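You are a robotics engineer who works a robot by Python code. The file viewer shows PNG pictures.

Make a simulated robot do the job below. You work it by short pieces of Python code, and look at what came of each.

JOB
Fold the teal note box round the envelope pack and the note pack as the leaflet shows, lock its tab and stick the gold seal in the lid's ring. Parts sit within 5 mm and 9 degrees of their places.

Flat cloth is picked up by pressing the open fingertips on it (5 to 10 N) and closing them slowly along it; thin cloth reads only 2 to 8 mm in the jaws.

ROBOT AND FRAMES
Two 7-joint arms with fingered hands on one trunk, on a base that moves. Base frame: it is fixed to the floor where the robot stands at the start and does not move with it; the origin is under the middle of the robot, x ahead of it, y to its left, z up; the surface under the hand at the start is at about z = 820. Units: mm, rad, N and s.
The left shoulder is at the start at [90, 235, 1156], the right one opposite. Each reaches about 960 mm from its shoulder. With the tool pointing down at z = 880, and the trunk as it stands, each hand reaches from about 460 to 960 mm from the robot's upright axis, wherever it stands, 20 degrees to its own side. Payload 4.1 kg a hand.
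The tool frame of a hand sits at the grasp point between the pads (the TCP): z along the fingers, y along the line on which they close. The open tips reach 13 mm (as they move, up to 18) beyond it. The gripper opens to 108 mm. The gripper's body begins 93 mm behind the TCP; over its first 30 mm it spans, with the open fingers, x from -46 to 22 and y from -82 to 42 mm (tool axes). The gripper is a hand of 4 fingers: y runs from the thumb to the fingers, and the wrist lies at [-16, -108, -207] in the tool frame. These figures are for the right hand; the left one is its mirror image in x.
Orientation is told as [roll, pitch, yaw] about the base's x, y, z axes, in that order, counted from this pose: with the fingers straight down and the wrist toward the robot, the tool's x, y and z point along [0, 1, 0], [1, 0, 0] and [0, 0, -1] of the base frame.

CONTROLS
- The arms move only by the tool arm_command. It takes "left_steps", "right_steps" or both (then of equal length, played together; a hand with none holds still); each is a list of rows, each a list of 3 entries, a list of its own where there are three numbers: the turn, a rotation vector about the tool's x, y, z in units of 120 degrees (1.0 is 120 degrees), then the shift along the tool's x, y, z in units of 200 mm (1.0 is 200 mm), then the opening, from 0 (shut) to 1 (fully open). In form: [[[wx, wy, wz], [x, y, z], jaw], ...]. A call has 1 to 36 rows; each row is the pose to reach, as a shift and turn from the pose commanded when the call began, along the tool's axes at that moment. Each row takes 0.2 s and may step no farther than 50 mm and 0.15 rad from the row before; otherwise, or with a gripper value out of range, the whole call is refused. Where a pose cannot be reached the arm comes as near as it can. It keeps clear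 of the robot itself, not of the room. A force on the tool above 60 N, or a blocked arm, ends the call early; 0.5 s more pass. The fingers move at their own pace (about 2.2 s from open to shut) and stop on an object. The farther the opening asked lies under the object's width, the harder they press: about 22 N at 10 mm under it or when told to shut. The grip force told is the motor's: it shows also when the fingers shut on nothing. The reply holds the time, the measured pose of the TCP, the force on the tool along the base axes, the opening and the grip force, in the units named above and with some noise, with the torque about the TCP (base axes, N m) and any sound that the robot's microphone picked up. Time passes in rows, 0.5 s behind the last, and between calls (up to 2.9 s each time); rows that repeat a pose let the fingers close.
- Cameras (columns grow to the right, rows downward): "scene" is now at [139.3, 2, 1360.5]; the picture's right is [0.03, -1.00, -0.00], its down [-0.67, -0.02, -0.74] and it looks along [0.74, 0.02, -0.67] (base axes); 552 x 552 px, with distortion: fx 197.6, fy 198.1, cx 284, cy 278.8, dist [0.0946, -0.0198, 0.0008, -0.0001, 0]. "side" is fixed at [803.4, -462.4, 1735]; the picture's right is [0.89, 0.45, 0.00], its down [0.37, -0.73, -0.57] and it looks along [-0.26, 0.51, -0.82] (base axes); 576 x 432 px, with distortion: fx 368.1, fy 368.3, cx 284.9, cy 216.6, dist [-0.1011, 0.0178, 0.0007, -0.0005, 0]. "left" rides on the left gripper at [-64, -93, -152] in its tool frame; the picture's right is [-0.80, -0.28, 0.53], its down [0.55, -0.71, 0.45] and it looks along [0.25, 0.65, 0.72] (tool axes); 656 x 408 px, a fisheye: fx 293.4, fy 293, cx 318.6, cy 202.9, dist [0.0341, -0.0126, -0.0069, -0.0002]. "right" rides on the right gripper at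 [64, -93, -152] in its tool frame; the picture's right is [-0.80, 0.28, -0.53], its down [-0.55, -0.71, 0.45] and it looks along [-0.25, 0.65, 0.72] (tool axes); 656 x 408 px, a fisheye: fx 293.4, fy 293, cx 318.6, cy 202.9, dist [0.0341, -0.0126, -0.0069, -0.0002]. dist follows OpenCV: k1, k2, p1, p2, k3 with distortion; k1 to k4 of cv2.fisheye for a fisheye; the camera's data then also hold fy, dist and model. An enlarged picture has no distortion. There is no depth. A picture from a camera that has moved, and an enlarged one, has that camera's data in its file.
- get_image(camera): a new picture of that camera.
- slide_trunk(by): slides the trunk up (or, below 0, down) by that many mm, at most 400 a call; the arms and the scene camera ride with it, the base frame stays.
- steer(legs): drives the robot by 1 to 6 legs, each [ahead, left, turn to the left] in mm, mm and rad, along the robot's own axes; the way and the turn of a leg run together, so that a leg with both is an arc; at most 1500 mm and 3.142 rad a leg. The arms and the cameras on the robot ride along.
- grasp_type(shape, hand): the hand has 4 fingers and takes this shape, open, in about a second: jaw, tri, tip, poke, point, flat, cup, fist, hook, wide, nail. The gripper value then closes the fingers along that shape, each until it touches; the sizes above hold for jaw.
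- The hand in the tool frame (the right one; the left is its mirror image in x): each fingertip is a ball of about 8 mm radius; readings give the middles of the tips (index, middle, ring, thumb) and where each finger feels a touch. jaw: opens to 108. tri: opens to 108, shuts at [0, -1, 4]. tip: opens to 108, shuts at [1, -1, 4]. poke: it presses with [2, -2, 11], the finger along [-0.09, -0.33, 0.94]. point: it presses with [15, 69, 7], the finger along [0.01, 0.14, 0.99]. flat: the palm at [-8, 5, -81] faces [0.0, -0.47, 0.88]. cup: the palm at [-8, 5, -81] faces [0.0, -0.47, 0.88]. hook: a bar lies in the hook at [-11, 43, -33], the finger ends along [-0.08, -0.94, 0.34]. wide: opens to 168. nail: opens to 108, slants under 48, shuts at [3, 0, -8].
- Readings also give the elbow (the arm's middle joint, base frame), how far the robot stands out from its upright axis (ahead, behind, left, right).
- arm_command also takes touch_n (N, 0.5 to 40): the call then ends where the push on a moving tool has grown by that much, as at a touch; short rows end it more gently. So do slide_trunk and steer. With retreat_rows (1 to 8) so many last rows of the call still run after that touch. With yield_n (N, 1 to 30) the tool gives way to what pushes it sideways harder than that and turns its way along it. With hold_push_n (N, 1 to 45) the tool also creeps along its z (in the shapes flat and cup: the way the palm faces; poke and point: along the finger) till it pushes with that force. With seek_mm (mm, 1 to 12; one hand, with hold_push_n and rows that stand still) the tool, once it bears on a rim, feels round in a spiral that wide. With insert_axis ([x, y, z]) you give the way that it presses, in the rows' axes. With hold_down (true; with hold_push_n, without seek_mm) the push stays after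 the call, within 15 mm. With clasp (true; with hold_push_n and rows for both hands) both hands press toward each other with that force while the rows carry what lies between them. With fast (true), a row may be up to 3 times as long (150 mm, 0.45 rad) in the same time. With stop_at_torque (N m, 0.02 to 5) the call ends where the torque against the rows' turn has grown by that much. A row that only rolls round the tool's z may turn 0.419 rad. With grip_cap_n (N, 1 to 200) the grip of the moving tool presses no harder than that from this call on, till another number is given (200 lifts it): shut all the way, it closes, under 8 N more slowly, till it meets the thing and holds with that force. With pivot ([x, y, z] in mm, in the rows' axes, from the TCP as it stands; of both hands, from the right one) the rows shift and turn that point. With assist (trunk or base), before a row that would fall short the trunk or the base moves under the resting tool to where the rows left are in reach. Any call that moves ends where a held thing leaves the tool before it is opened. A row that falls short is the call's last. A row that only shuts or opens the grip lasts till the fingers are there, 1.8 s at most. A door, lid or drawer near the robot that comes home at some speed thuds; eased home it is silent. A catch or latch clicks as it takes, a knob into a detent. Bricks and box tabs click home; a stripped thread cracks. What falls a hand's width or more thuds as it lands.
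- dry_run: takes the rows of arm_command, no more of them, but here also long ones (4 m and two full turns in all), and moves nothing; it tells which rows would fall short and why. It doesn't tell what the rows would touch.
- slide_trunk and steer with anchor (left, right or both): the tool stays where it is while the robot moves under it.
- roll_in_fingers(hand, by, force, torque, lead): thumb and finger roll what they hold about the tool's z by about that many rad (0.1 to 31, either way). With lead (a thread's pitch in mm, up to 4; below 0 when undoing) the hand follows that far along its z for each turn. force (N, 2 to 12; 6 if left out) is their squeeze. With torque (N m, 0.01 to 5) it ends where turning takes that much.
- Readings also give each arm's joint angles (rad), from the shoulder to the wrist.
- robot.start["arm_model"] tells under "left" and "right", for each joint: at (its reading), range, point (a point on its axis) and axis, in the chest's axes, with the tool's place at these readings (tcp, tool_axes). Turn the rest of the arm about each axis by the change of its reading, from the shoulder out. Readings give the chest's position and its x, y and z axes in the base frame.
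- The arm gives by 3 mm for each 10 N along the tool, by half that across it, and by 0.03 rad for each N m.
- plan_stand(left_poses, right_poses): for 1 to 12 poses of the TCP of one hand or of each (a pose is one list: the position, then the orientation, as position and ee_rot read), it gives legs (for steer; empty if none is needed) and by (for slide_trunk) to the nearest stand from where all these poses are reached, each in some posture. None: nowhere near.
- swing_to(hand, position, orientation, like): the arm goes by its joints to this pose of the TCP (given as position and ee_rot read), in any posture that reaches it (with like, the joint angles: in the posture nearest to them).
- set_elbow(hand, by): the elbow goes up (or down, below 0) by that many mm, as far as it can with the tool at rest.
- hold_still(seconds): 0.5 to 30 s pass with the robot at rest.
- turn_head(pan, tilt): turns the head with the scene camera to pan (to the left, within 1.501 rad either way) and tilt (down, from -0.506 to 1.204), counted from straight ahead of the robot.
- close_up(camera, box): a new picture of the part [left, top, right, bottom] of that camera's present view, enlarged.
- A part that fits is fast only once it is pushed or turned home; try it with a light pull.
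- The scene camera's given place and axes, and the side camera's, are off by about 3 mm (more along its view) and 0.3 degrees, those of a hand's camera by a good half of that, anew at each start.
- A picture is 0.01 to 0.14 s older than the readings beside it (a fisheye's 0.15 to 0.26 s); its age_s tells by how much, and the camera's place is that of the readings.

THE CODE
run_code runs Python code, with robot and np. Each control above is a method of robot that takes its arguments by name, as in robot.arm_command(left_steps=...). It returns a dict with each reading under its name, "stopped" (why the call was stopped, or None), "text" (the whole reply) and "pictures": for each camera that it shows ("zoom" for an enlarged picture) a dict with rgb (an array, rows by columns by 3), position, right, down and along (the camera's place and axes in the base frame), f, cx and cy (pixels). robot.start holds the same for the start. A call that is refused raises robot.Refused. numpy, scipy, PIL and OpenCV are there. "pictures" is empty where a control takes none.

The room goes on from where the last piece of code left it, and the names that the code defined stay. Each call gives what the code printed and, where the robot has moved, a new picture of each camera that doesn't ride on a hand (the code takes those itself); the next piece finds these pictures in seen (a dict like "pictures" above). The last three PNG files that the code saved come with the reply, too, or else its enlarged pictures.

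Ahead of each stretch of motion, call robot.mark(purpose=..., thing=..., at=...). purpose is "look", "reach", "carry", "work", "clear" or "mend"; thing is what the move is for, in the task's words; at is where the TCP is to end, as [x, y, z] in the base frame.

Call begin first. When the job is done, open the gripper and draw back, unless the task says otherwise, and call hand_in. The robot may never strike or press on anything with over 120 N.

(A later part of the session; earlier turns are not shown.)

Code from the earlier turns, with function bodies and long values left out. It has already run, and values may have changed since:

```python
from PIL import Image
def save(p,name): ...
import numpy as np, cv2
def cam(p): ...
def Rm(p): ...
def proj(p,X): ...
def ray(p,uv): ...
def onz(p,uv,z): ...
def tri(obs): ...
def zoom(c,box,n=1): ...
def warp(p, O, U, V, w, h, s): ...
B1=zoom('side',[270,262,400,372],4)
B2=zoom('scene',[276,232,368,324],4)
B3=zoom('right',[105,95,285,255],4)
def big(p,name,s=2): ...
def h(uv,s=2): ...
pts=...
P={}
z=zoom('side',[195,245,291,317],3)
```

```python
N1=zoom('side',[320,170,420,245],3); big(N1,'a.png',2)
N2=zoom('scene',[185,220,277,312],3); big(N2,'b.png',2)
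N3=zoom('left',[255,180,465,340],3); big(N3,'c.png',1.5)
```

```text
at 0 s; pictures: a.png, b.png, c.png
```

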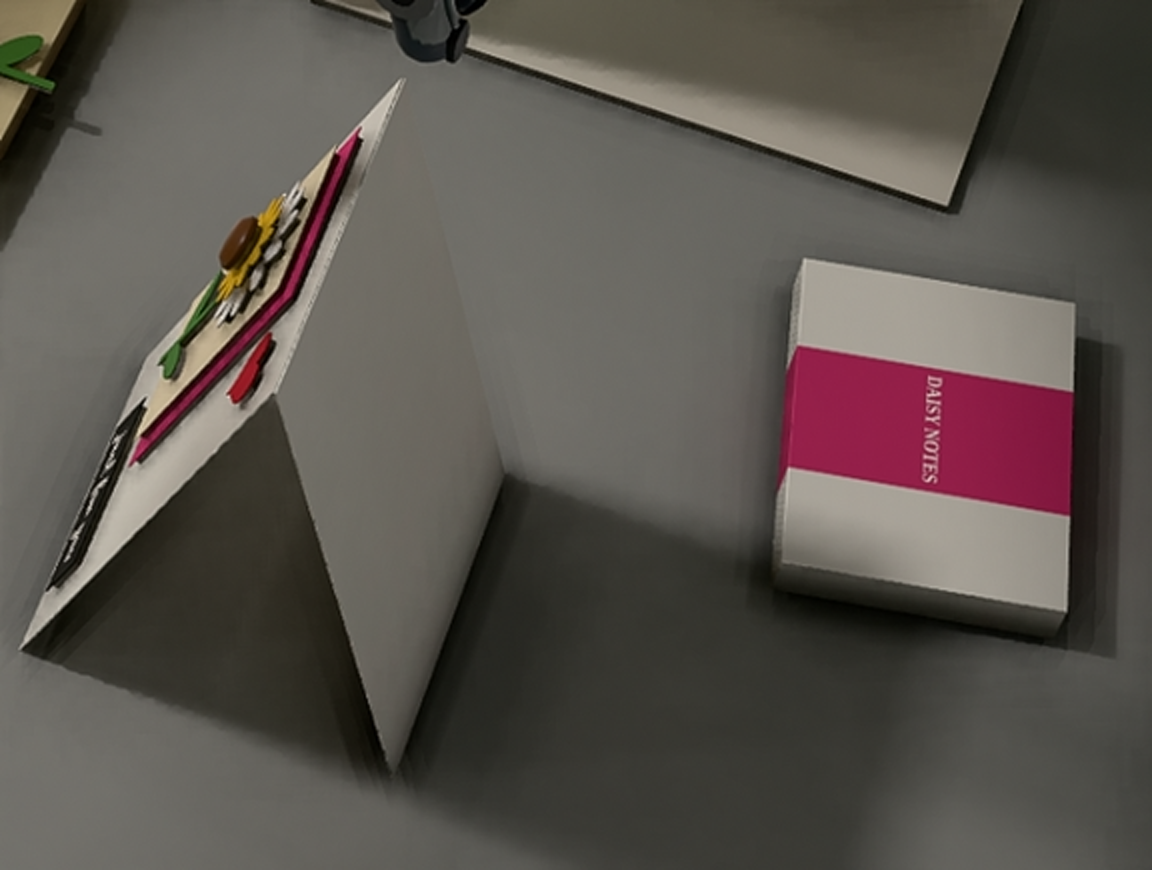

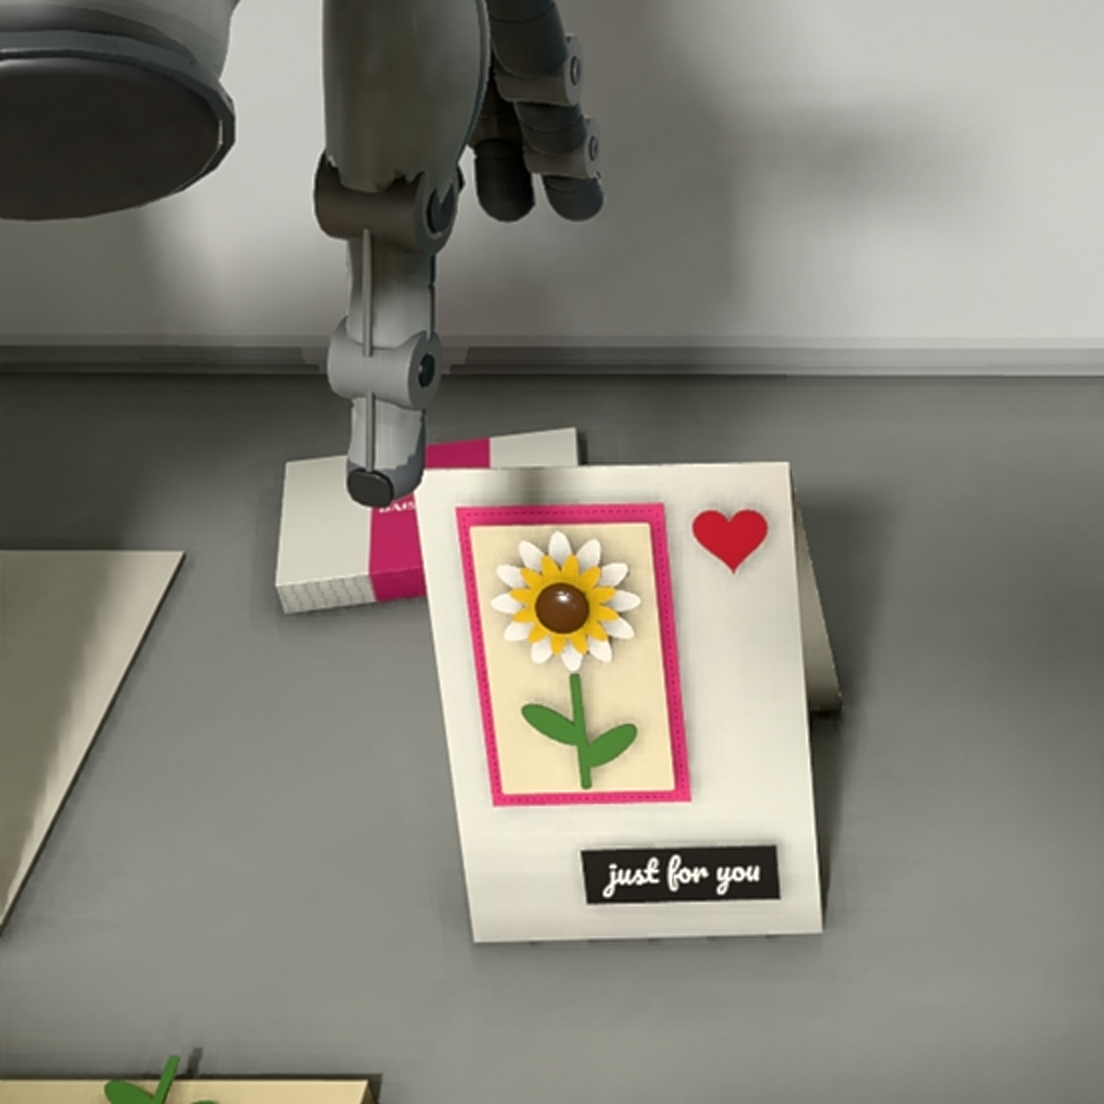

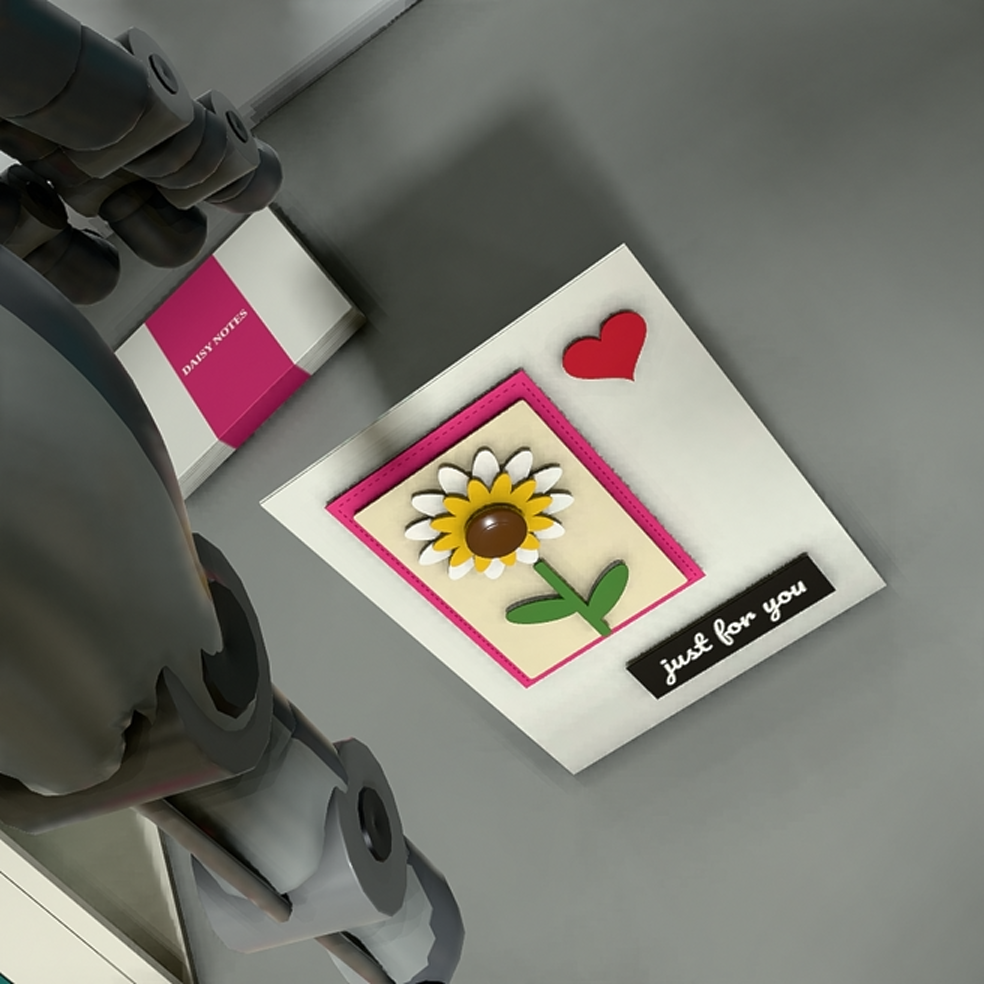

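```python
def T(name,obs):
    X,e=tri(obs); P[name]=X; print(name,X.round(1),e); return X
T('nFL',[(N1,h((804,258))),(N2,h((276,586)))])
T('nBL',[(N1,h((1075,303))),(N2,h((286,462)))])
T('nBR',[(N1,h((1067,611))),(N2,h((576,428))),(N3,h((268,205),1.5))])
T('nFR',[(N1,h((783,562))),(N3,h((353,305),1.5))])
T('nFRb',[(N1,h((774,586))),(N3,h((364,320),1.5))])
T('cTL',[(N1,h((402,79))),(N2,h((415,470))),(N3,h((260,502),1.5))])
T('cTR',[(N1,h((274,394))),(N2,h((789,462))),(N3,h((624,243),1.5))])
T('cFR',[(N1,h((21,649))),(N2,h((822,932))),(N3,h((886,586),1.5))])
T('cBR',[(N1,h((392,772))),(N2,h((842,709)))])
print('cBL',onz(N1,h((505,473)),822),'leaf base',onz(N1,h((949,206)),825))
E1=zoom('side',[215,225,311,297],3); E2=zoom('scene',[280,280,372,372],3); E3=zoom('right',[30,205,135,320],3)
big(E1,'a.png');big(E2,'b.png');big(E3,'c.png',1.5)
sc=robot.start['pictures']['scene']; sd=robot.start['pictures']['side']
print(onz(sc,[(487,393),(20,399),(388,251),(200,250)],822).round())
print(onz(sd,[(115,372),(230,200),(200,425)],822).round())
```

```text
nFL [773.3 336.2 836.5] [0.6 0.6]
nBL [844.9 354.7 836.6] [0.4 0.4]
nBR [869.8 248.9 837.9] [2.7 3.3 5.1]
nFR [798.6 226.3 844.5] [2.2 2.2]
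nFRb [799.  228.2 831.6] [1.8 1.8]
cTL [672.9 230.7 964.4] [2.  2.3 3.4]
cTR [679.9 126.6 964.7] [1.2 2.8 3.3]
cFR [629.1 123.8 826.4] [1.6 2.9 3.7]
cBR [729.4 134.4 824.3] [0.7 0.7]
cBL [[723.00205026 240.62593031 822.        ]] leaf base [[804.07847868 384.17236188 825.        ]]
[[ 350. -471.  822.]
 [ 309.  613.  822.]
 [ 946. -460.  822.]
 [ 929.  427.  822.]]
[[ 355. -482.  822.]
 [ 332.   89.  822.]
 [ 601. -481.  822.]]
at 0 s; pictures: a.png, b.png, c.png
```

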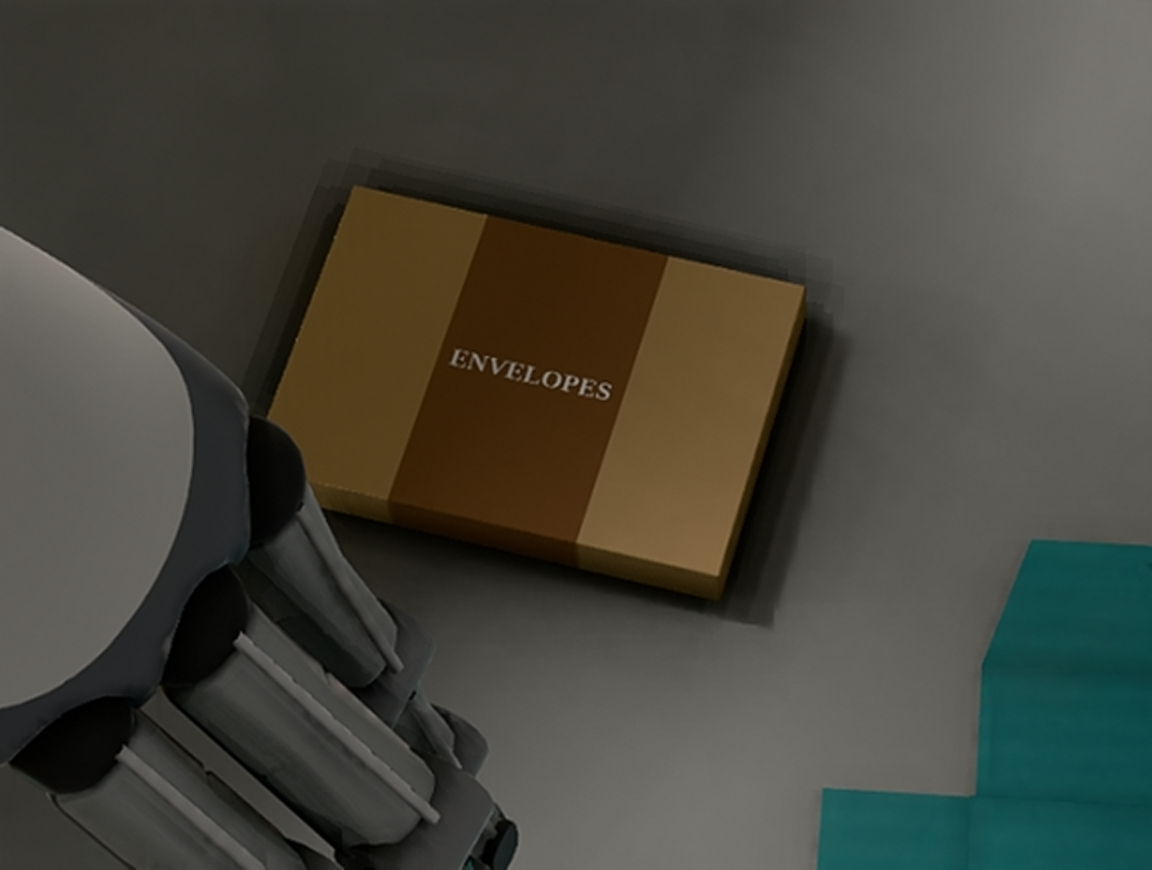

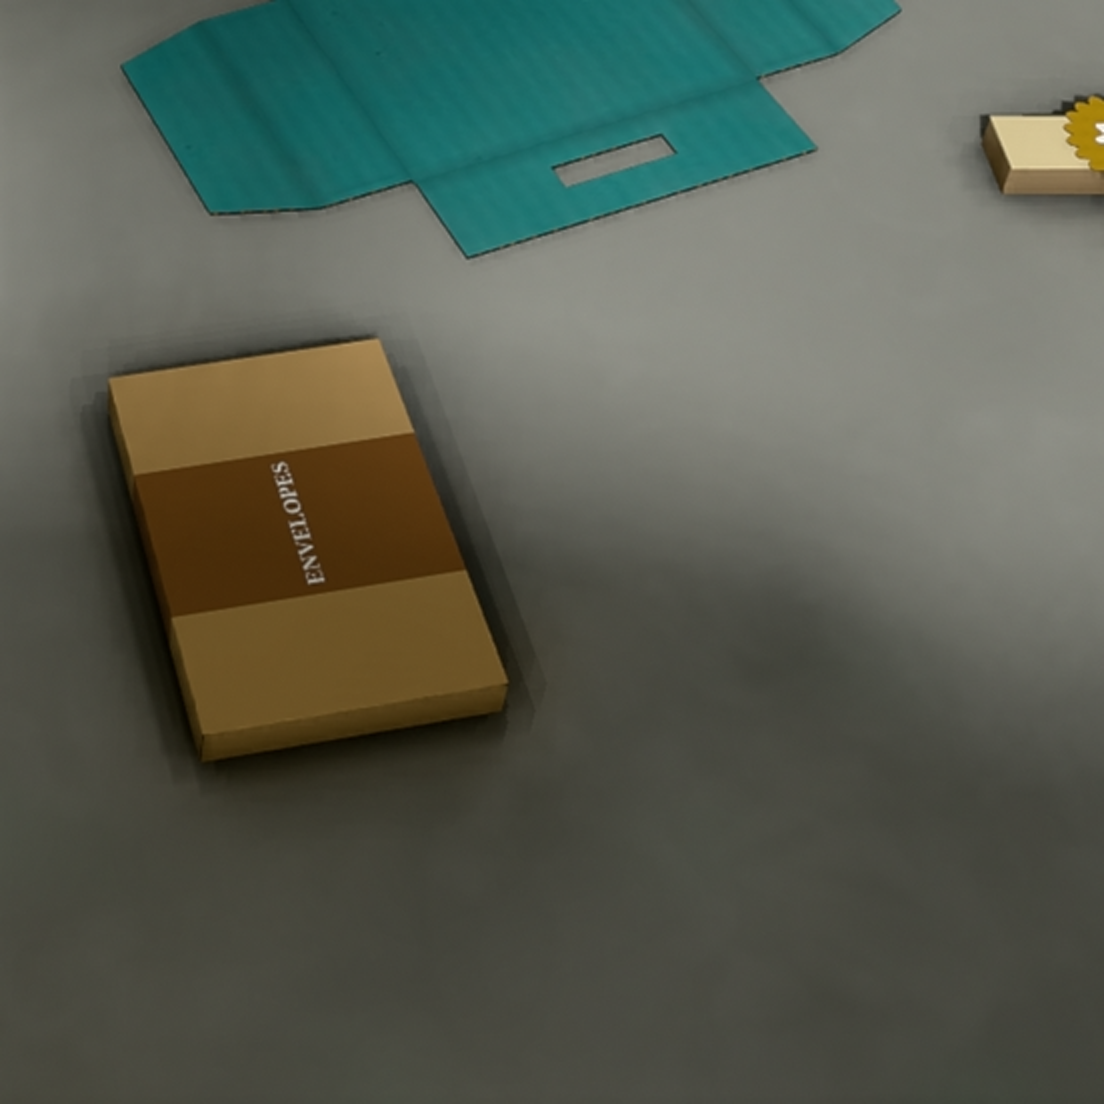

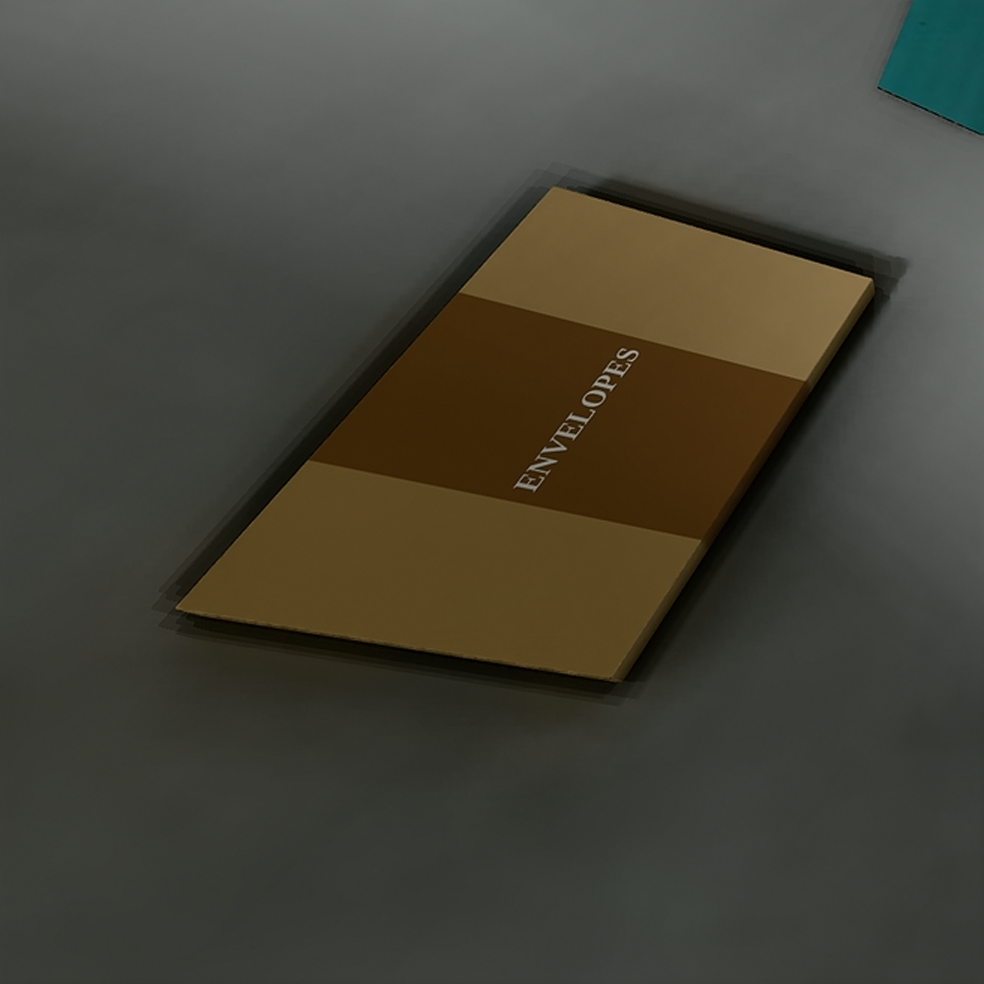

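```python
T('eNL',[(E1,h((354,185))),(E2,h((203,734))),(E3,h((176,607),1.5))])
T('eFL',[(E1,h((805,286))),(E2,h((109,378))),(E3,h((553,187),1.5))])
T('eFR',[(E1,h((720,576))),(E2,h((379,339))),(E3,h((871,279),1.5))])
T('eNR',[(E2,h((508,683))),(E3,h((614,677),1.5))])
for nm,p,uv,uvb in [('E2 NL',E2,(203,734),(202,762)),('E2 NR',E2,(508,683),(502,711)),('E1 FR',E1,(720,576),(720,599))]:
    X=onz(p,h(uv),837)[0]
    zs=np.arange(815,837,0.1); d=[np.linalg.norm(proj(p,[X[0],X[1],z])-h(uvb)) for z in zs]; print(nm,X.round(1),837-zs[np.argmin(d)],min(d))
print(onz(E2,[h(q) for q in [(203,734),(109,378),(379,339),(508,683)]],837).round(1))
print(onz(E1,[h(q) for q in [(354,185),(805,286),(720,576)]],837).round(1))
print(onz(N1,[h(q) for q in [(804,258),(1075,303),(1067,611),(783,562)]],837).round(1))
G1=zoom('side',[225,335,297,405],3); G2=zoom('scene',[340,250,420,330],3); G3=zoom('right',[240,240,320,310],3)
big(G1,'a.png');big(G2,'b.png');big(G3,'c.png',1.5)
```

```text
eNL [455.  -27.3 834.6] [4.  1.9 5.3]
eFL [563.6  -3.5 834.7] [3.6 2.1 5.3]
eFR [580.2 -79.1 834.9] [3.  2.3 4.8]
eNR [ 475.4 -104.3  825.1] [1.8 1.8]
E2 NL [452.9 -25.4 837. ] 12.799999999997908 0.604966530657178
E2 NR [ 469.1 -100.5  837. ] 12.699999999997885 0.2595851507872776
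E1 FR [578.8 -77.2 837. ] 11.599999999997635 0.6390927693648447
[[ 452.9  -25.4  837. ]
 [ 561.2   -1.3  837. ]
 [ 577.3  -76.6  837. ]
 [ 469.1 -100.5  837. ]]
[[452.6 -25.2 837. ]
 [561.6  -1.3 837. ]
 [578.8 -77.2 837. ]]
[[773.4 336.6 837. ]
 [844.9 354.8 837. ]
 [870.6 253.  837. ]
 [799.6 234.6 837. ]]
at 0 s; pictures: a.png, b.png, c.png
```

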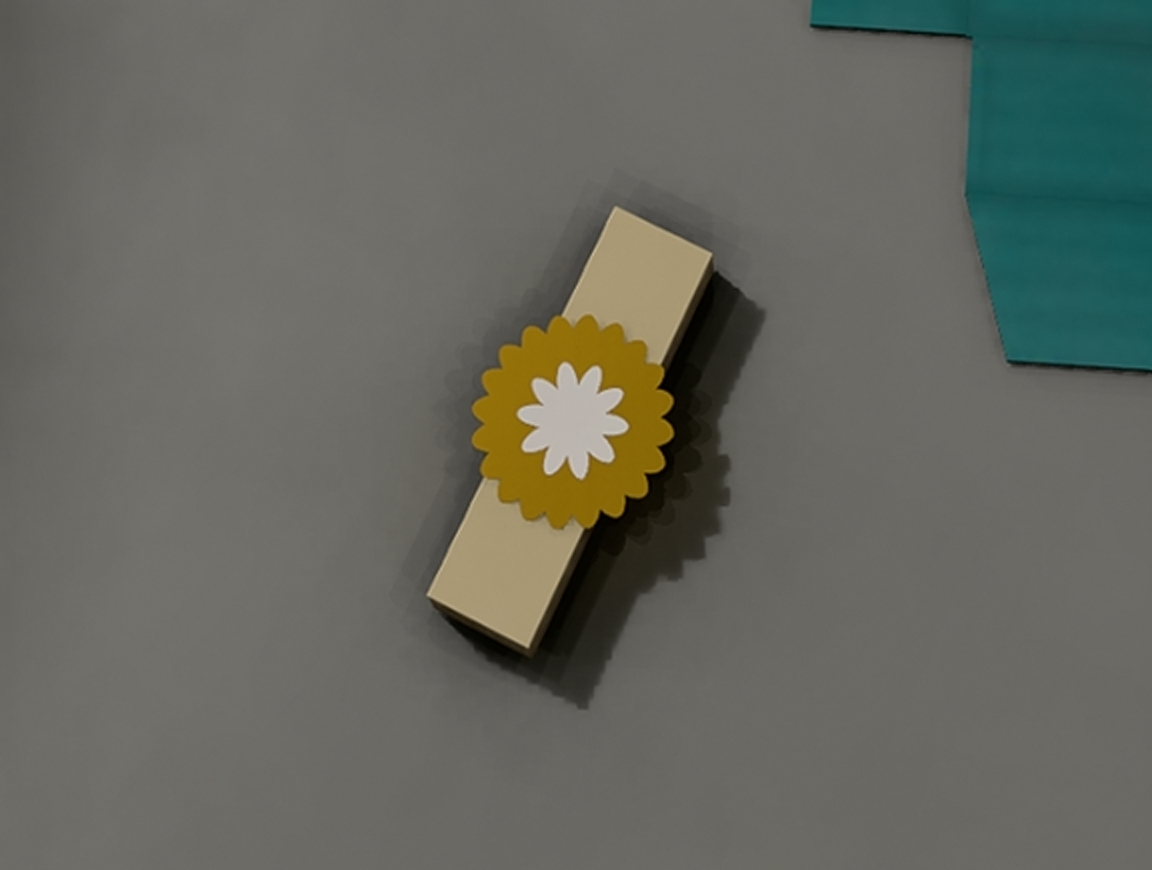

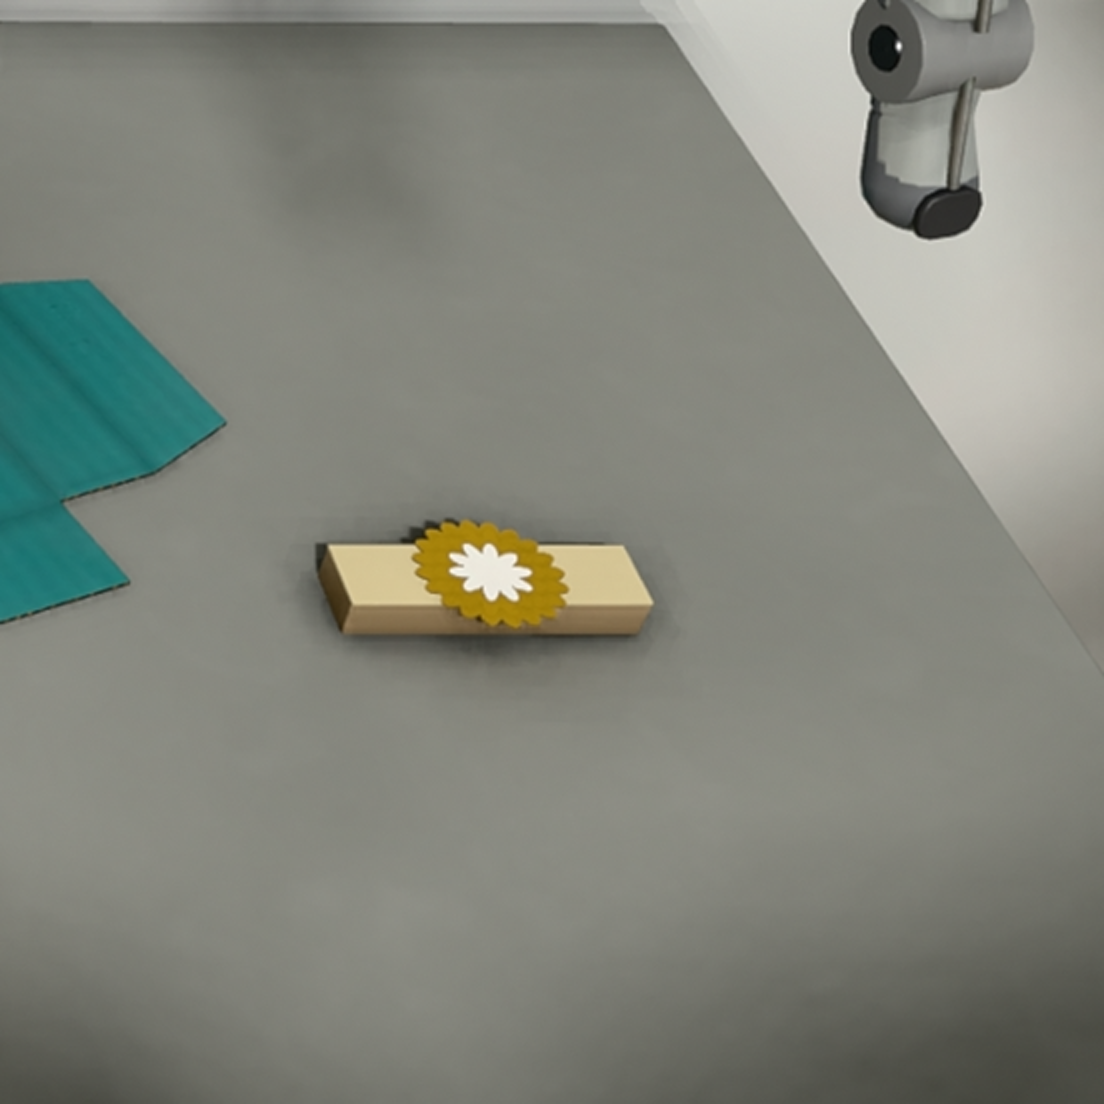

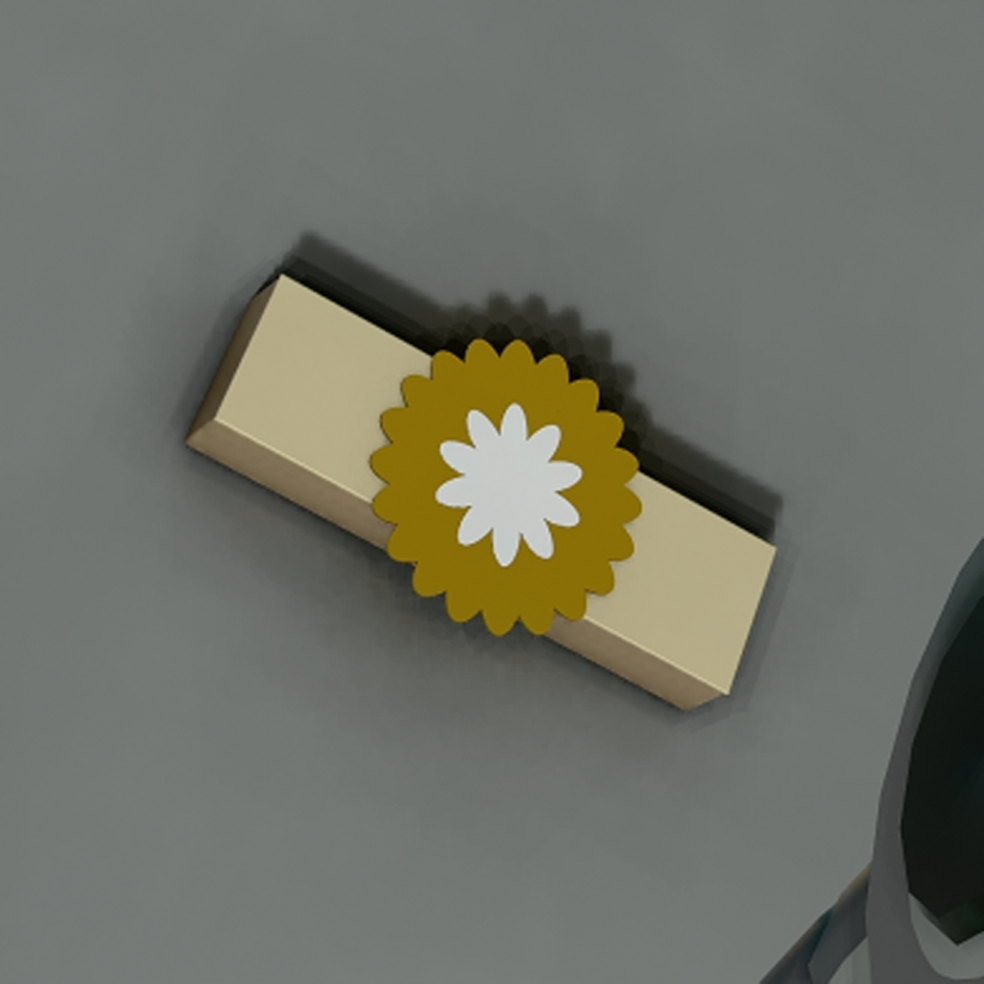

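```python
from scipy.spatial.transform import Rotation as Rot, Slerp
from scipy.interpolate import PchipInterpolator, CubicSpline
np.set_printoptions(suppress=True,precision=2,linewidth=160)
R0=np.array([[0,1,0],[1,0,0],[0,0,-1.]]).T
D=np.pi/180
def Rz(a): return Rot.from_euler('z',a*D).as_matrix()
def Rx(a): return Rot.from_euler('x',a*D).as_matrix()
def Ry(a): return Rot.from_euler('y',a*D).as_matrix()
def Rrpy(e): return Rot.from_euler('xyz',e).as_matrix()@R0
def rpy(R): return Rot.from_matrix(R@R0.T).as_euler('xyz')
def ori(yaw,lean=0,side=0):
    # lean>0: fingers tip toward tool +y (wrist sinks on the thumb side); side: about tool y
    return Rz(yaw)@R0@Rx(-lean)@Ry(side)
last=robot.start
def meas(hd,r=None):
    r=r or last; return np.array(r[hd+'_position'],float),Rrpy(r[hd+'_ee_rot'])
cmd={hd:[*meas(hd),1.0] for hd in ('left','right')}
def tips(hd,r=None):
    r=r or last; p,R=meas(hd,r); return p+np.array(r[hd+'_fingertips'])@R.T
def ang(Ra,Rb): return np.linalg.norm(Rot.from_matrix(Ra.T@Rb).as_rotvec())
def path(hd,wps,v=40,w=0.12,n=None,start=None,ease=True):
    # wps: list of (p,R,g); smooth curve from the commanded pose, v mm and w rad a row at the most
    s0=start or cmd[hd]
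    W=[s0]
    for q in wps:
        q=list(q); 
        for i in range(3):
            if q[i] is None: q[i]=W[-1][i]
        W.append(q)
    Ps=np.array([q[0] for q in W],float); Gs=np.array([q[2] for q in W],float)
    d=[max(np.linalg.norm(Ps[i+1]-Ps[i])/v,ang(W[i][1],W[i+1][1])/w,abs(Gs[i+1]-Gs[i])/0.12,1e-3) for i in range(len(W)-1)]
    s=np.r_[0,np.cumsum(d)]
    fp=PchipInterpolator(s,Ps); sl=Slerp(s,Rot.from_matrix([q[1] for q in W]))
    N=n or max(1,int(np.ceil(s[-1]*(1.25 if ease else 1))))
    while True:
        t=np.arange(1,N+1)/N
        if ease:
            a=0.2; u=np.where(t<a,t*t/(2*a),np.where(t>1-a,1-a-(1-t)**2/(2*a),t-a/2))/(1-a)
        else: u=t
        ss=np.clip(u*s[-1],0,s[-1])
        out=[(fp(x),sl(x).as_matrix(),float(np.interp(x,s,Gs))) for x in ss]
        pp=[s0]+out
        ok=all(np.linalg.norm(pp[i+1][0]-pp[i][0])<49 and ang(pp[i][1],pp[i+1][1])<0.147 for i in range(N))
        if ok or n: return out
        N+=1
def rows(hd,poses,start=None):
    p0,Ra,_=start or cmd[hd]
    return [[(Rot.from_matrix(Ra.T@R).as_rotvec()/(120*D)).tolist(),(Ra.T@(np.asarray(p)-p0)/200).tolist(),float(np.clip(g,0,1))] for p,R,g in poses]
def show(r,hds=('left','right')):
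    print('t',r['time_s'],'stopped:',r['stopped'])
    for hd in hds:
        print(hd,'p',r[hd+'_position'],'rpy',np.round(np.array(r[hd+'_ee_rot'])/D,1),'F',r[hd+'_ft_force'],'open',r[hd+'_opening'],'grip',r[hd+'_grip_force'],'elb',r[hd+'_elbow'])
        print('   tips',r[hd+'_fingertips'],'err',(meas(hd,r)[0]-cmd[hd][0]).round(1),round(ang(meas(hd,r)[1],cmd[hd][1])/D,2),'q',r[hd+'_joint angles'])
    known=('position','ee_rot','ft_force','torque','opening','grip_force','shape','fingertips','joint angles','elbow')
    for ln in r['text'].split('\n'):
        k=ln.split(':')[0]
        if any(k==hd+'_'+x for hd in ('left','right') for x in known) or k in ('time_s','trunk travel left (down, up)','robot x, y, heading','stands out','chest position','chest axes','head pan, tilt'): continue
        print('  >',ln)
LOG=[]
def go(left=None,right=None,quiet=False,**kw):
    global last
    a={}
    if left is not None and right is not None:
        n=max(len(left),len(right)); left=left+[left[-1]]*(n-len(left)); right=right+[right[-1]]*(n-len(right))
    H={k:v for k,v in (('left',left),('right',right)) if v is not None}
    for hd,ps in H.items(): a[hd+'_steps']=rows(hd,ps)
    r=robot.arm_command(**a,**kw); last=r; LOG.append(r)
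    for hd,ps in H.items():
        if r['stopped'] or 'hold_push_n' in kw or 'yield_n' in kw:
            p,R=meas(hd,r); F=np.array(r[hd+'_ft_force'])
            cmd[hd]=[p,R,ps[-1][2]]
        else: cmd[hd]=[np.array(ps[-1][0],float),ps[-1][1],ps[-1][2]]
    if not quiet: show(r,tuple(H))
    return r
def dry(left=None,right=None):
    a={}
    for hd,ps in (('left',left),('right',right)):
        if ps is not None: a[hd+'_steps']=rows(hd,ps)
    print(robot.dry_run(**a)['text'])
def V3(*a): return np.array(a,float)
# top view
def top(p,c,w,z,s=4,yaw=0):
    Rr=Rz(yaw); U=Rr@V3(0,-1,0); Vv=Rr@V3(-1,0,0)
    O=V3(c[0],c[1],z)-U*w[0]/2-Vv*w[1]/2
    return warp(p,O,U,Vv,w[0],w[1],s)
# box frame from side+scene
Q={k:tri([(B1,h(a)),(B2,h(b))])[0] for k,(a,b,c) in pts.items()}
BC=np.mean([Q[k] for k in ('baseFL','baseFR','baseBL','baseBR')],0)
dv=(Q['lipL']+Q['lipR']-Q['frontL']-Q['frontR']); BY=np.arctan2(dv[1],dv[0])/D
print(BC,BY)
for k,X in Q.items():
    d=Rz(-BY)@(X-BC); print(k,'u %.1f v %.1f z %.1f'%(-d[1],d[0],X[2]))
dry(right=[(V3(515,-51,900),ori(102.5),1),(V3(515,-51,838),ori(102.5),1),(V3(600,-90,900),ori(60),1),(V3(718,-133,840),ori(23),1)])
dry(left=[(V3(822,295,1000),ori(14.3),1),(V3(822,295,838),ori(14.3),1),(V3(822,295,1000),ori(14.3),1),(V3(718,-133,860),ori(23),1)])
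```

```text
[ 717.11 -132.8   822.96] 23.255533457920926
frontL u -61.7 v -78.6 z 823.8
frontR u 61.9 v -78.5 z 823.0
baseFL u -62.2 v -44.8 z 823.3
baseFR u 62.3 v -45.1 z 823.1
baseBL u -62.2 v 44.9 z 823.1
baseBR u 62.1 v 45.0 z 822.4
LflapF u -125.4 v -34.9 z 824.2
LflapB u -125.7 v 34.4 z 824.0
LmidF u -93.6 v -44.8 z 824.3
LmidB u -94.5 v 44.3 z 823.7
RflapF u 125.8 v -34.5 z 822.2
RflapB u 125.8 v 35.1 z 822.1
RmidF u 94.7 v -44.5 z 822.6
RmidB u 95.5 v 44.3 z 822.4
lipL u -62.0 v 180.9 z 823.0
lipR u 62.2 v 181.9 z 821.9
tabL u -12.1 v 200.9 z 822.3
tabR u 13.5 v 201.2 z 821.5
slotLin u -19.8 v -55.7 z 824.3
slotRin u 20.1 v -55.5 z 823.5
slotLout u -20.0 v -64.6 z 823.8
slotRout u 20.1 v -64.8 z 823.5
right hand would fall short: row 1, 2, 3, 4 (row 1: joint 7 at its end (1 is at the shoulder); short by 148.0 mm and 0.925 rad; another posture of the arm reaches the last pose; with assist the robot looks for a place from which the rows are in reach)
right fingertips at the last pose, as now bent (base frame): [[770.0, -101.0, 838.0], [779.0, -118.0, 838.0], [786.0, -134.0, 842.0], [664.0, -163.0, 839.0]]
every row is in reach
left fingertips at the last pose, as now bent (base frame): [[778.0, -118.0, 857.0], [770.0, -100.0, 857.0], [764.0, -83.0, 861.0], [659.0, -150.0, 858.0]]
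at 0 s; pictures: scene, side
```

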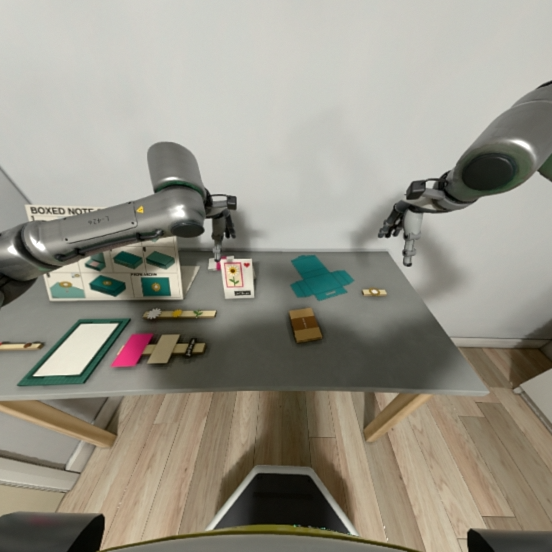

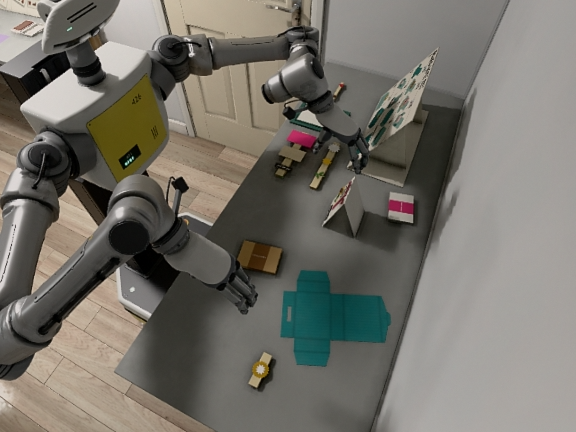

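```python
from scipy.optimize import least_squares
AM=robot.start['arm_model']
def chest(r=None):
    r=r or last; return np.array(r['chest position'],float),np.array(r['chest axes'],float).T
def fk(hd,q,ch=None):
    m=AM[hd]; R=np.eye(3); t=np.zeros(3); J=[]
    for i in range(7):
        a=np.array(m['axis'][i],float); a/=np.linalg.norm(a); c=np.array(m['point'][i],float)
        J.append(R@c+t)
        Ri=Rot.from_rotvec(a*(q[i]-m['at'][i])).as_matrix()
        t=R@(c-Ri@c)+t; R=R@Ri
    cp,cR=ch or chest()
    return cp+cR@(R@np.array(m['tcp'])+t), cR@R@np.array(m['tool_axes']).T, cp+np.array(J)@cR.T
def ik(hd,p,R,q0,ez=None,ch=None,wq=1.0):
    lo,hi=np.array(AM[hd]['range']).T
    def f(q):
        a,b,J=fk(hd,q,ch); e=[*(a-p),*(200*Rot.from_matrix(R.T@b).as_rotvec()),*(wq*(q-q0))]
        if ez is not None: e.append(0.05*(J[3][2]-ez))
        return e
    s=least_squares(f,np.clip(q0,lo+.03,hi-.03),bounds=(lo+.02,hi-.02))
    a,b,J=fk(hd,s.x,ch); return s.x,np.linalg.norm(a-p)+200*ang(R,b),J
for hd in ('left','right'):
    a,b,J=fk(hd,np.array(last[hd+'_joint angles'])); print(hd,a,rpy(b),J.round())
def BX(u,v,z): 
    d=Rz(BY)@V3(v,-u,0); return V3(BC[0]+d[0],BC[1]+d[1],z)
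q0=np.array([1.114,1.232,-0.496,1.979,1.243,-1.669,0.857]); print(fk('right',q0)[:2])
for nm,p,R in [('env',V3(515,-51,838),ori(102.5)),('place',BX(0,0,840),ori(BY)),('rflap',BX(100,0,830),ori(BY+90)),('rflap lean',BX(100,0,840),ori(BY+90,25)),('rflap lean45',BX(100,0,850),ori(BY+90,45)),('front',BX(0,-60,835),ori(BY,20)),('lid',BX(40,150,835),ori(BY+90,20)),('lid2',BX(0,60,835),ori(BY,-20)),('seal',V3(690,-330,840),ori(0))]:
    for ez in (1050,1150):
        q,e,J=ik('right',p,R,q0,ez); print(nm,ez,q,round(e,1),'elbow',J[3].round(),'wrist',J[5].round())
q0l=np.array(last['left_joint angles'])
for nm,p,R in [('note',V3(822,295,838),ori(14.3)),('place',BX(0,0,855),ori(BY)),('hold',BX(0,0,860),ori(BY-60)),('lflap',BX(-100,0,830),ori(BY-90)),('lflap lean',BX(-100,0,840),ori(BY-90,25)),('lid',BX(-40,150,835),ori(BY-90,20))]:
    for ez in (1050,1150):
        q,e,J=ik('left',p,R,q0l,ez); print(nm,ez,q,round(e,1),'elbow',J[3].round(),'wrist',J[5].round())
```

```text
left [ 623.14  179.75 1048.33] [ 0. -0.  0.] [[  70.  165. 1144.]
 [  90.  235. 1158.]
 [ 169.  317. 1150.]
 [ 377.  489. 1140.]
 [ 426.  394. 1166.]
 [ 514.  196. 1255.]
 [ 547.  196. 1211.]]
right [ 562.59 -256.24 1092.52] [ 0. -0.  0.] [[  70. -166. 1144.]
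 [  89. -236. 1156.]
 [ 151. -333. 1154.]
 [ 317. -545. 1167.]
 [ 390. -484. 1223.]
 [ 454. -273. 1299.]
 [ 487. -273. 1255.]]
(array([ 641. , -341.4, 1152. ]), array([[-0.,  1.,  0.],
       [ 1.,  0.,  0.],
       [ 0.,  0., -1.]]))
env 1050 [ 1.02  0.85 -1.07  2.05  1.6  -1.07 -0.52] 0.0 elbow [ 387. -454. 1048.] wrist [ 554. -153. 1045.]
env 1150 [ 1.32  0.93 -1.46  2.05  1.77 -0.76 -0.56] 0.0 elbow [ 410. -448. 1146.] wrist [ 554. -153. 1045.]
place 1050 [ 1.04  0.82 -1.15  1.75  0.82 -1.03  0.83] 0.0 elbow [ 394. -444. 1049.] wrist [ 624. -190. 1047.]
place 1150 [ 1.35  0.91 -1.62  1.76  0.86 -0.75  1.1 ] 0.0 elbow [ 414. -442. 1146.] wrist [ 624. -190. 1047.]
rflap 1050 [ 1.3   0.41 -0.6   0.38  1.52 -1.72 -1.8 ] 9.8 elbow [ 466. -279. 1093.] wrist [ 804. -317. 1039.]
rflap 1150 [ 1.32  0.41 -0.72  0.35  1.64 -1.7  -1.82] 9.7 elbow [ 468. -277. 1099.] wrist [ 804. -317. 1039.]
rflap lean 1050 [ 1.22  0.45 -0.25  0.37  1.57 -1.84 -1.82] 58.3 elbow [ 457. -313. 1077.] wrist [ 786. -383. 1003.]
rflap lean 1150 [ 1.23  0.45 -0.27  0.36  1.59 -1.84 -1.83] 58.3 elbow [ 458. -313. 1078.] wrist [ 786. -383. 1003.]
rflap lean45 1050 [ 1.15  0.46  0.09  0.36  1.57 -1.93 -1.76] 96.0 elbow [ 447. -333. 1054.] wrist [ 766. -420.  960.]
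rflap lean45 1150 [ 1.15  0.46  0.08  0.36  1.57 -1.93 -1.76] 96.0 elbow [ 447. -332. 1055.] wrist [ 766. -419.  960.]
front 1050 [ 0.89  1.05 -1.32  2.    0.11 -0.75  1.37] 0.0 elbow [ 326. -518. 1046.] wrist [ 510. -239.  992.]
front 1150 [ 1.26  1.09 -1.83  1.95 -0.13 -0.65  1.88] 0.1 elbow [ 364. -504. 1142.] wrist [ 510. -239.  993.]
lid 1050 [ 1.31  0.31 -0.41  0.36  1.58 -1.45 -1.76] 139.4 elbow [ 468. -248. 1089.] wrist [ 806. -260. 1025.]
lid 1150 [ 1.31  0.31 -0.42  0.36  1.58 -1.45 -1.76] 139.4 elbow [ 468. -248. 1090.] wrist [ 806. -260. 1025.]
lid2 1050 [ 1.2   0.46 -0.97  1.11  1.08 -1.36  0.4 ] 0.0 elbow [ 452. -305. 1050.] wrist [ 750. -136. 1066.]
lid2 1150 [ 1.46  0.57 -1.55  1.15  1.53 -1.03  0.5 ] 0.0 elbow [ 467. -314. 1146.] wrist [ 750. -136. 1066.]
seal 1050 [ 0.79  1.11 -0.94  1.86  0.74 -1.1   1.01] 0.0 elbow [ 300. -540. 1049.] wrist [ 582. -346. 1047.]
seal 1150 [ 1.15  1.24 -1.49  1.87  0.76 -0.84  1.28] 0.0 elbow [ 320. -543. 1146.] wrist [ 582. -346. 1047.]
note 1050 [ 1.06  0.78 -1.08  1.31  0.74 -1.13  1.1 ] 0.0 elbow [ 403.  429. 1050.] wrist [ 713.  284. 1045.]
note 1150 [ 1.37  0.88 -1.67  1.35  0.96 -0.86  1.37] 0.0 elbow [ 420.  431. 1147.] wrist [ 713.  284. 1045.]
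place 1050 [ 1.33  0.05 -1.25  1.14  0.63 -1.61  1.72] 0.0 elbow [ 446.  138. 1050.] wrist [ 611. -161. 1062.]
place 1150 [ 1.61  0.13 -1.68  1.21  1.06 -1.37  1.96] 0.0 elbow [ 463.  137. 1147.] wrist [ 611. -161. 1062.]
hold 1050 [ 1.27  0.29 -1.2   1.37  0.85 -1.06  0.75] 0.0 elbow [ 459.  235. 1050.] wrist [ 640.  -55. 1067.]
hold 1150 [ 1.53  0.37 -1.63  1.4   1.05 -0.77  1.  ] 0.0 elbow [ 475.  235. 1147.] wrist [ 640.  -55. 1067.]
lflap 1050 [ 1.18  0.55 -1.18  1.58  1.25 -0.91  0.05] 0.0 elbow [ 443.  339. 1049.] wrist [ 650.   65. 1037.]
lflap 1150 [ 1.46  0.62 -1.61  1.59  1.45 -0.57  0.16] 0.0 elbow [ 462.  331. 1147.] wrist [ 650.   65. 1037.]
lflap lean 1050 [ 1.12  0.73 -1.35  1.71  1.13 -0.29  0.16] 0.0 elbow [ 417.  405. 1049.] wrist [619. 136. 982.]
lflap lean 1150 [ 1.27  0.75 -1.66  1.63  0.55 -0.02  0.85] 0.5 elbow [ 432.  398. 1095.] wrist [620. 136. 982.]
lid 1050 [ 1.24  0.21 -0.66  0.61  1.63 -0.9  -0.96] 0.1 elbow [ 457.  214. 1046.] wrist [786. 128. 993.]
lid 1150 [ 1.43  0.24 -1.35  0.41  2.49 -0.78 -1.2 ] 0.5 elbow [ 468.  196. 1100.] wrist [785. 128. 993.]
at 0 s; pictures: none, as the robot has not moved
```

```python
def overlay(p,Xs,s=2,r=8,col=(255,0,0),im=None):
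    if im is None: im=cv2.resize(p['rgb'],None,fx=s,fy=s,interpolation=cv2.INTER_CUBIC)
    for X in np.atleast_2d(Xs):
        v=X-p['position']; d=np.linalg.norm(v); v=v/d
        if v@p['along']<0.1: continue
        a=np.cross(v,[0.1,0.2,1]); a/=np.linalg.norm(a); b=np.cross(v,a)
        t=np.linspace(0,2*np.pi,40)
        uv=(proj(p,X+r*(np.outer(np.cos(t),a)+np.outer(np.sin(t),b)))+0.5)*s-0.5
        cv2.polylines(im,[np.round(uv*8).astype(np.int32)],True,col,1,cv2.LINE_AA,3)
    return im
def lines(p,Ls,s=2,col=(255,255,0),im=None):
    if im is None: im=cv2.resize(p['rgb'],None,fx=s,fy=s,interpolation=cv2.INTER_CUBIC)
    for L in Ls:
        L=np.array(L,float); L=np.concatenate([np.linspace(L[i],L[i+1],8) for i in range(len(L)-1)])
        uv=(proj(p,L)+0.5)*s-0.5
        cv2.polylines(im,[np.round(uv*8).astype(np.int32)],False,col,1,cv2.LINE_AA,3)
    return im
def full(c): return robot.get_image(camera=c)['pictures'][c]
def zat(c,X,half=None,n=2,mm=None):
    f=full(c); uv=proj(f,X); H,W=f['rgb'].shape[:2]
    if mm: half=max(mm*f['f']/np.linalg.norm(np.asarray(X)-f['position']),20)
    hw=half; hh=half*(H/W if c=='side' else 1)
    b=[max(0,uv[0]-hw),max(0,uv[1]-hh),min(W,uv[0]+hw),min(H,uv[1]+hh)]
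    return zoom(c,b,n)
def sv(im,name): Image.fromarray(im).save(name)
def tile(ims,nc=2,h=560):
    ims=[cv2.resize(i,None,fx=h/i.shape[0],fy=h/i.shape[0],interpolation=cv2.INTER_AREA) for i in ims]
    rs=[np.concatenate(ims[i:i+nc],1) for i in range(0,len(ims),nc)]
    W=max(r.shape[1] for r in rs)
    return np.concatenate([np.pad(r,((0,0),(0,W-r.shape[1]),(0,0))) for r in rs],0)
tl,tr=tips('left'),tips('right')
ims=[]
for c,t in (('scene',tl),('scene',tr),('side',tl),('side',tr)):
    z=zat(c,t.mean(0),40); ims.append(overlay(z,t))
sv(tile(ims,2,640),'a.png')
ims=[]
for c,t in (('left',tl),('right',tr)):
    for X in (t[0],t[3]):
        z=zat(c,X,50); ims.append(overlay(z,t))
sv(tile(ims,2,560),'b.png')
print(onz(sc,[(368,441),(112,447)],0).round(), onz(sc,[(255,466),(312,466),(355,530),(207,530)],250).round())
```

```text
[[ 402. -428.    0.]
 [ 354.  881.    0.]] [[ 261.  122.  250.]
 [ 268. -105.  250.]
 [ 125. -236.  250.]
 [ 110.  260.  250.]]
at 0 s; pictures: a.png, b.png
```

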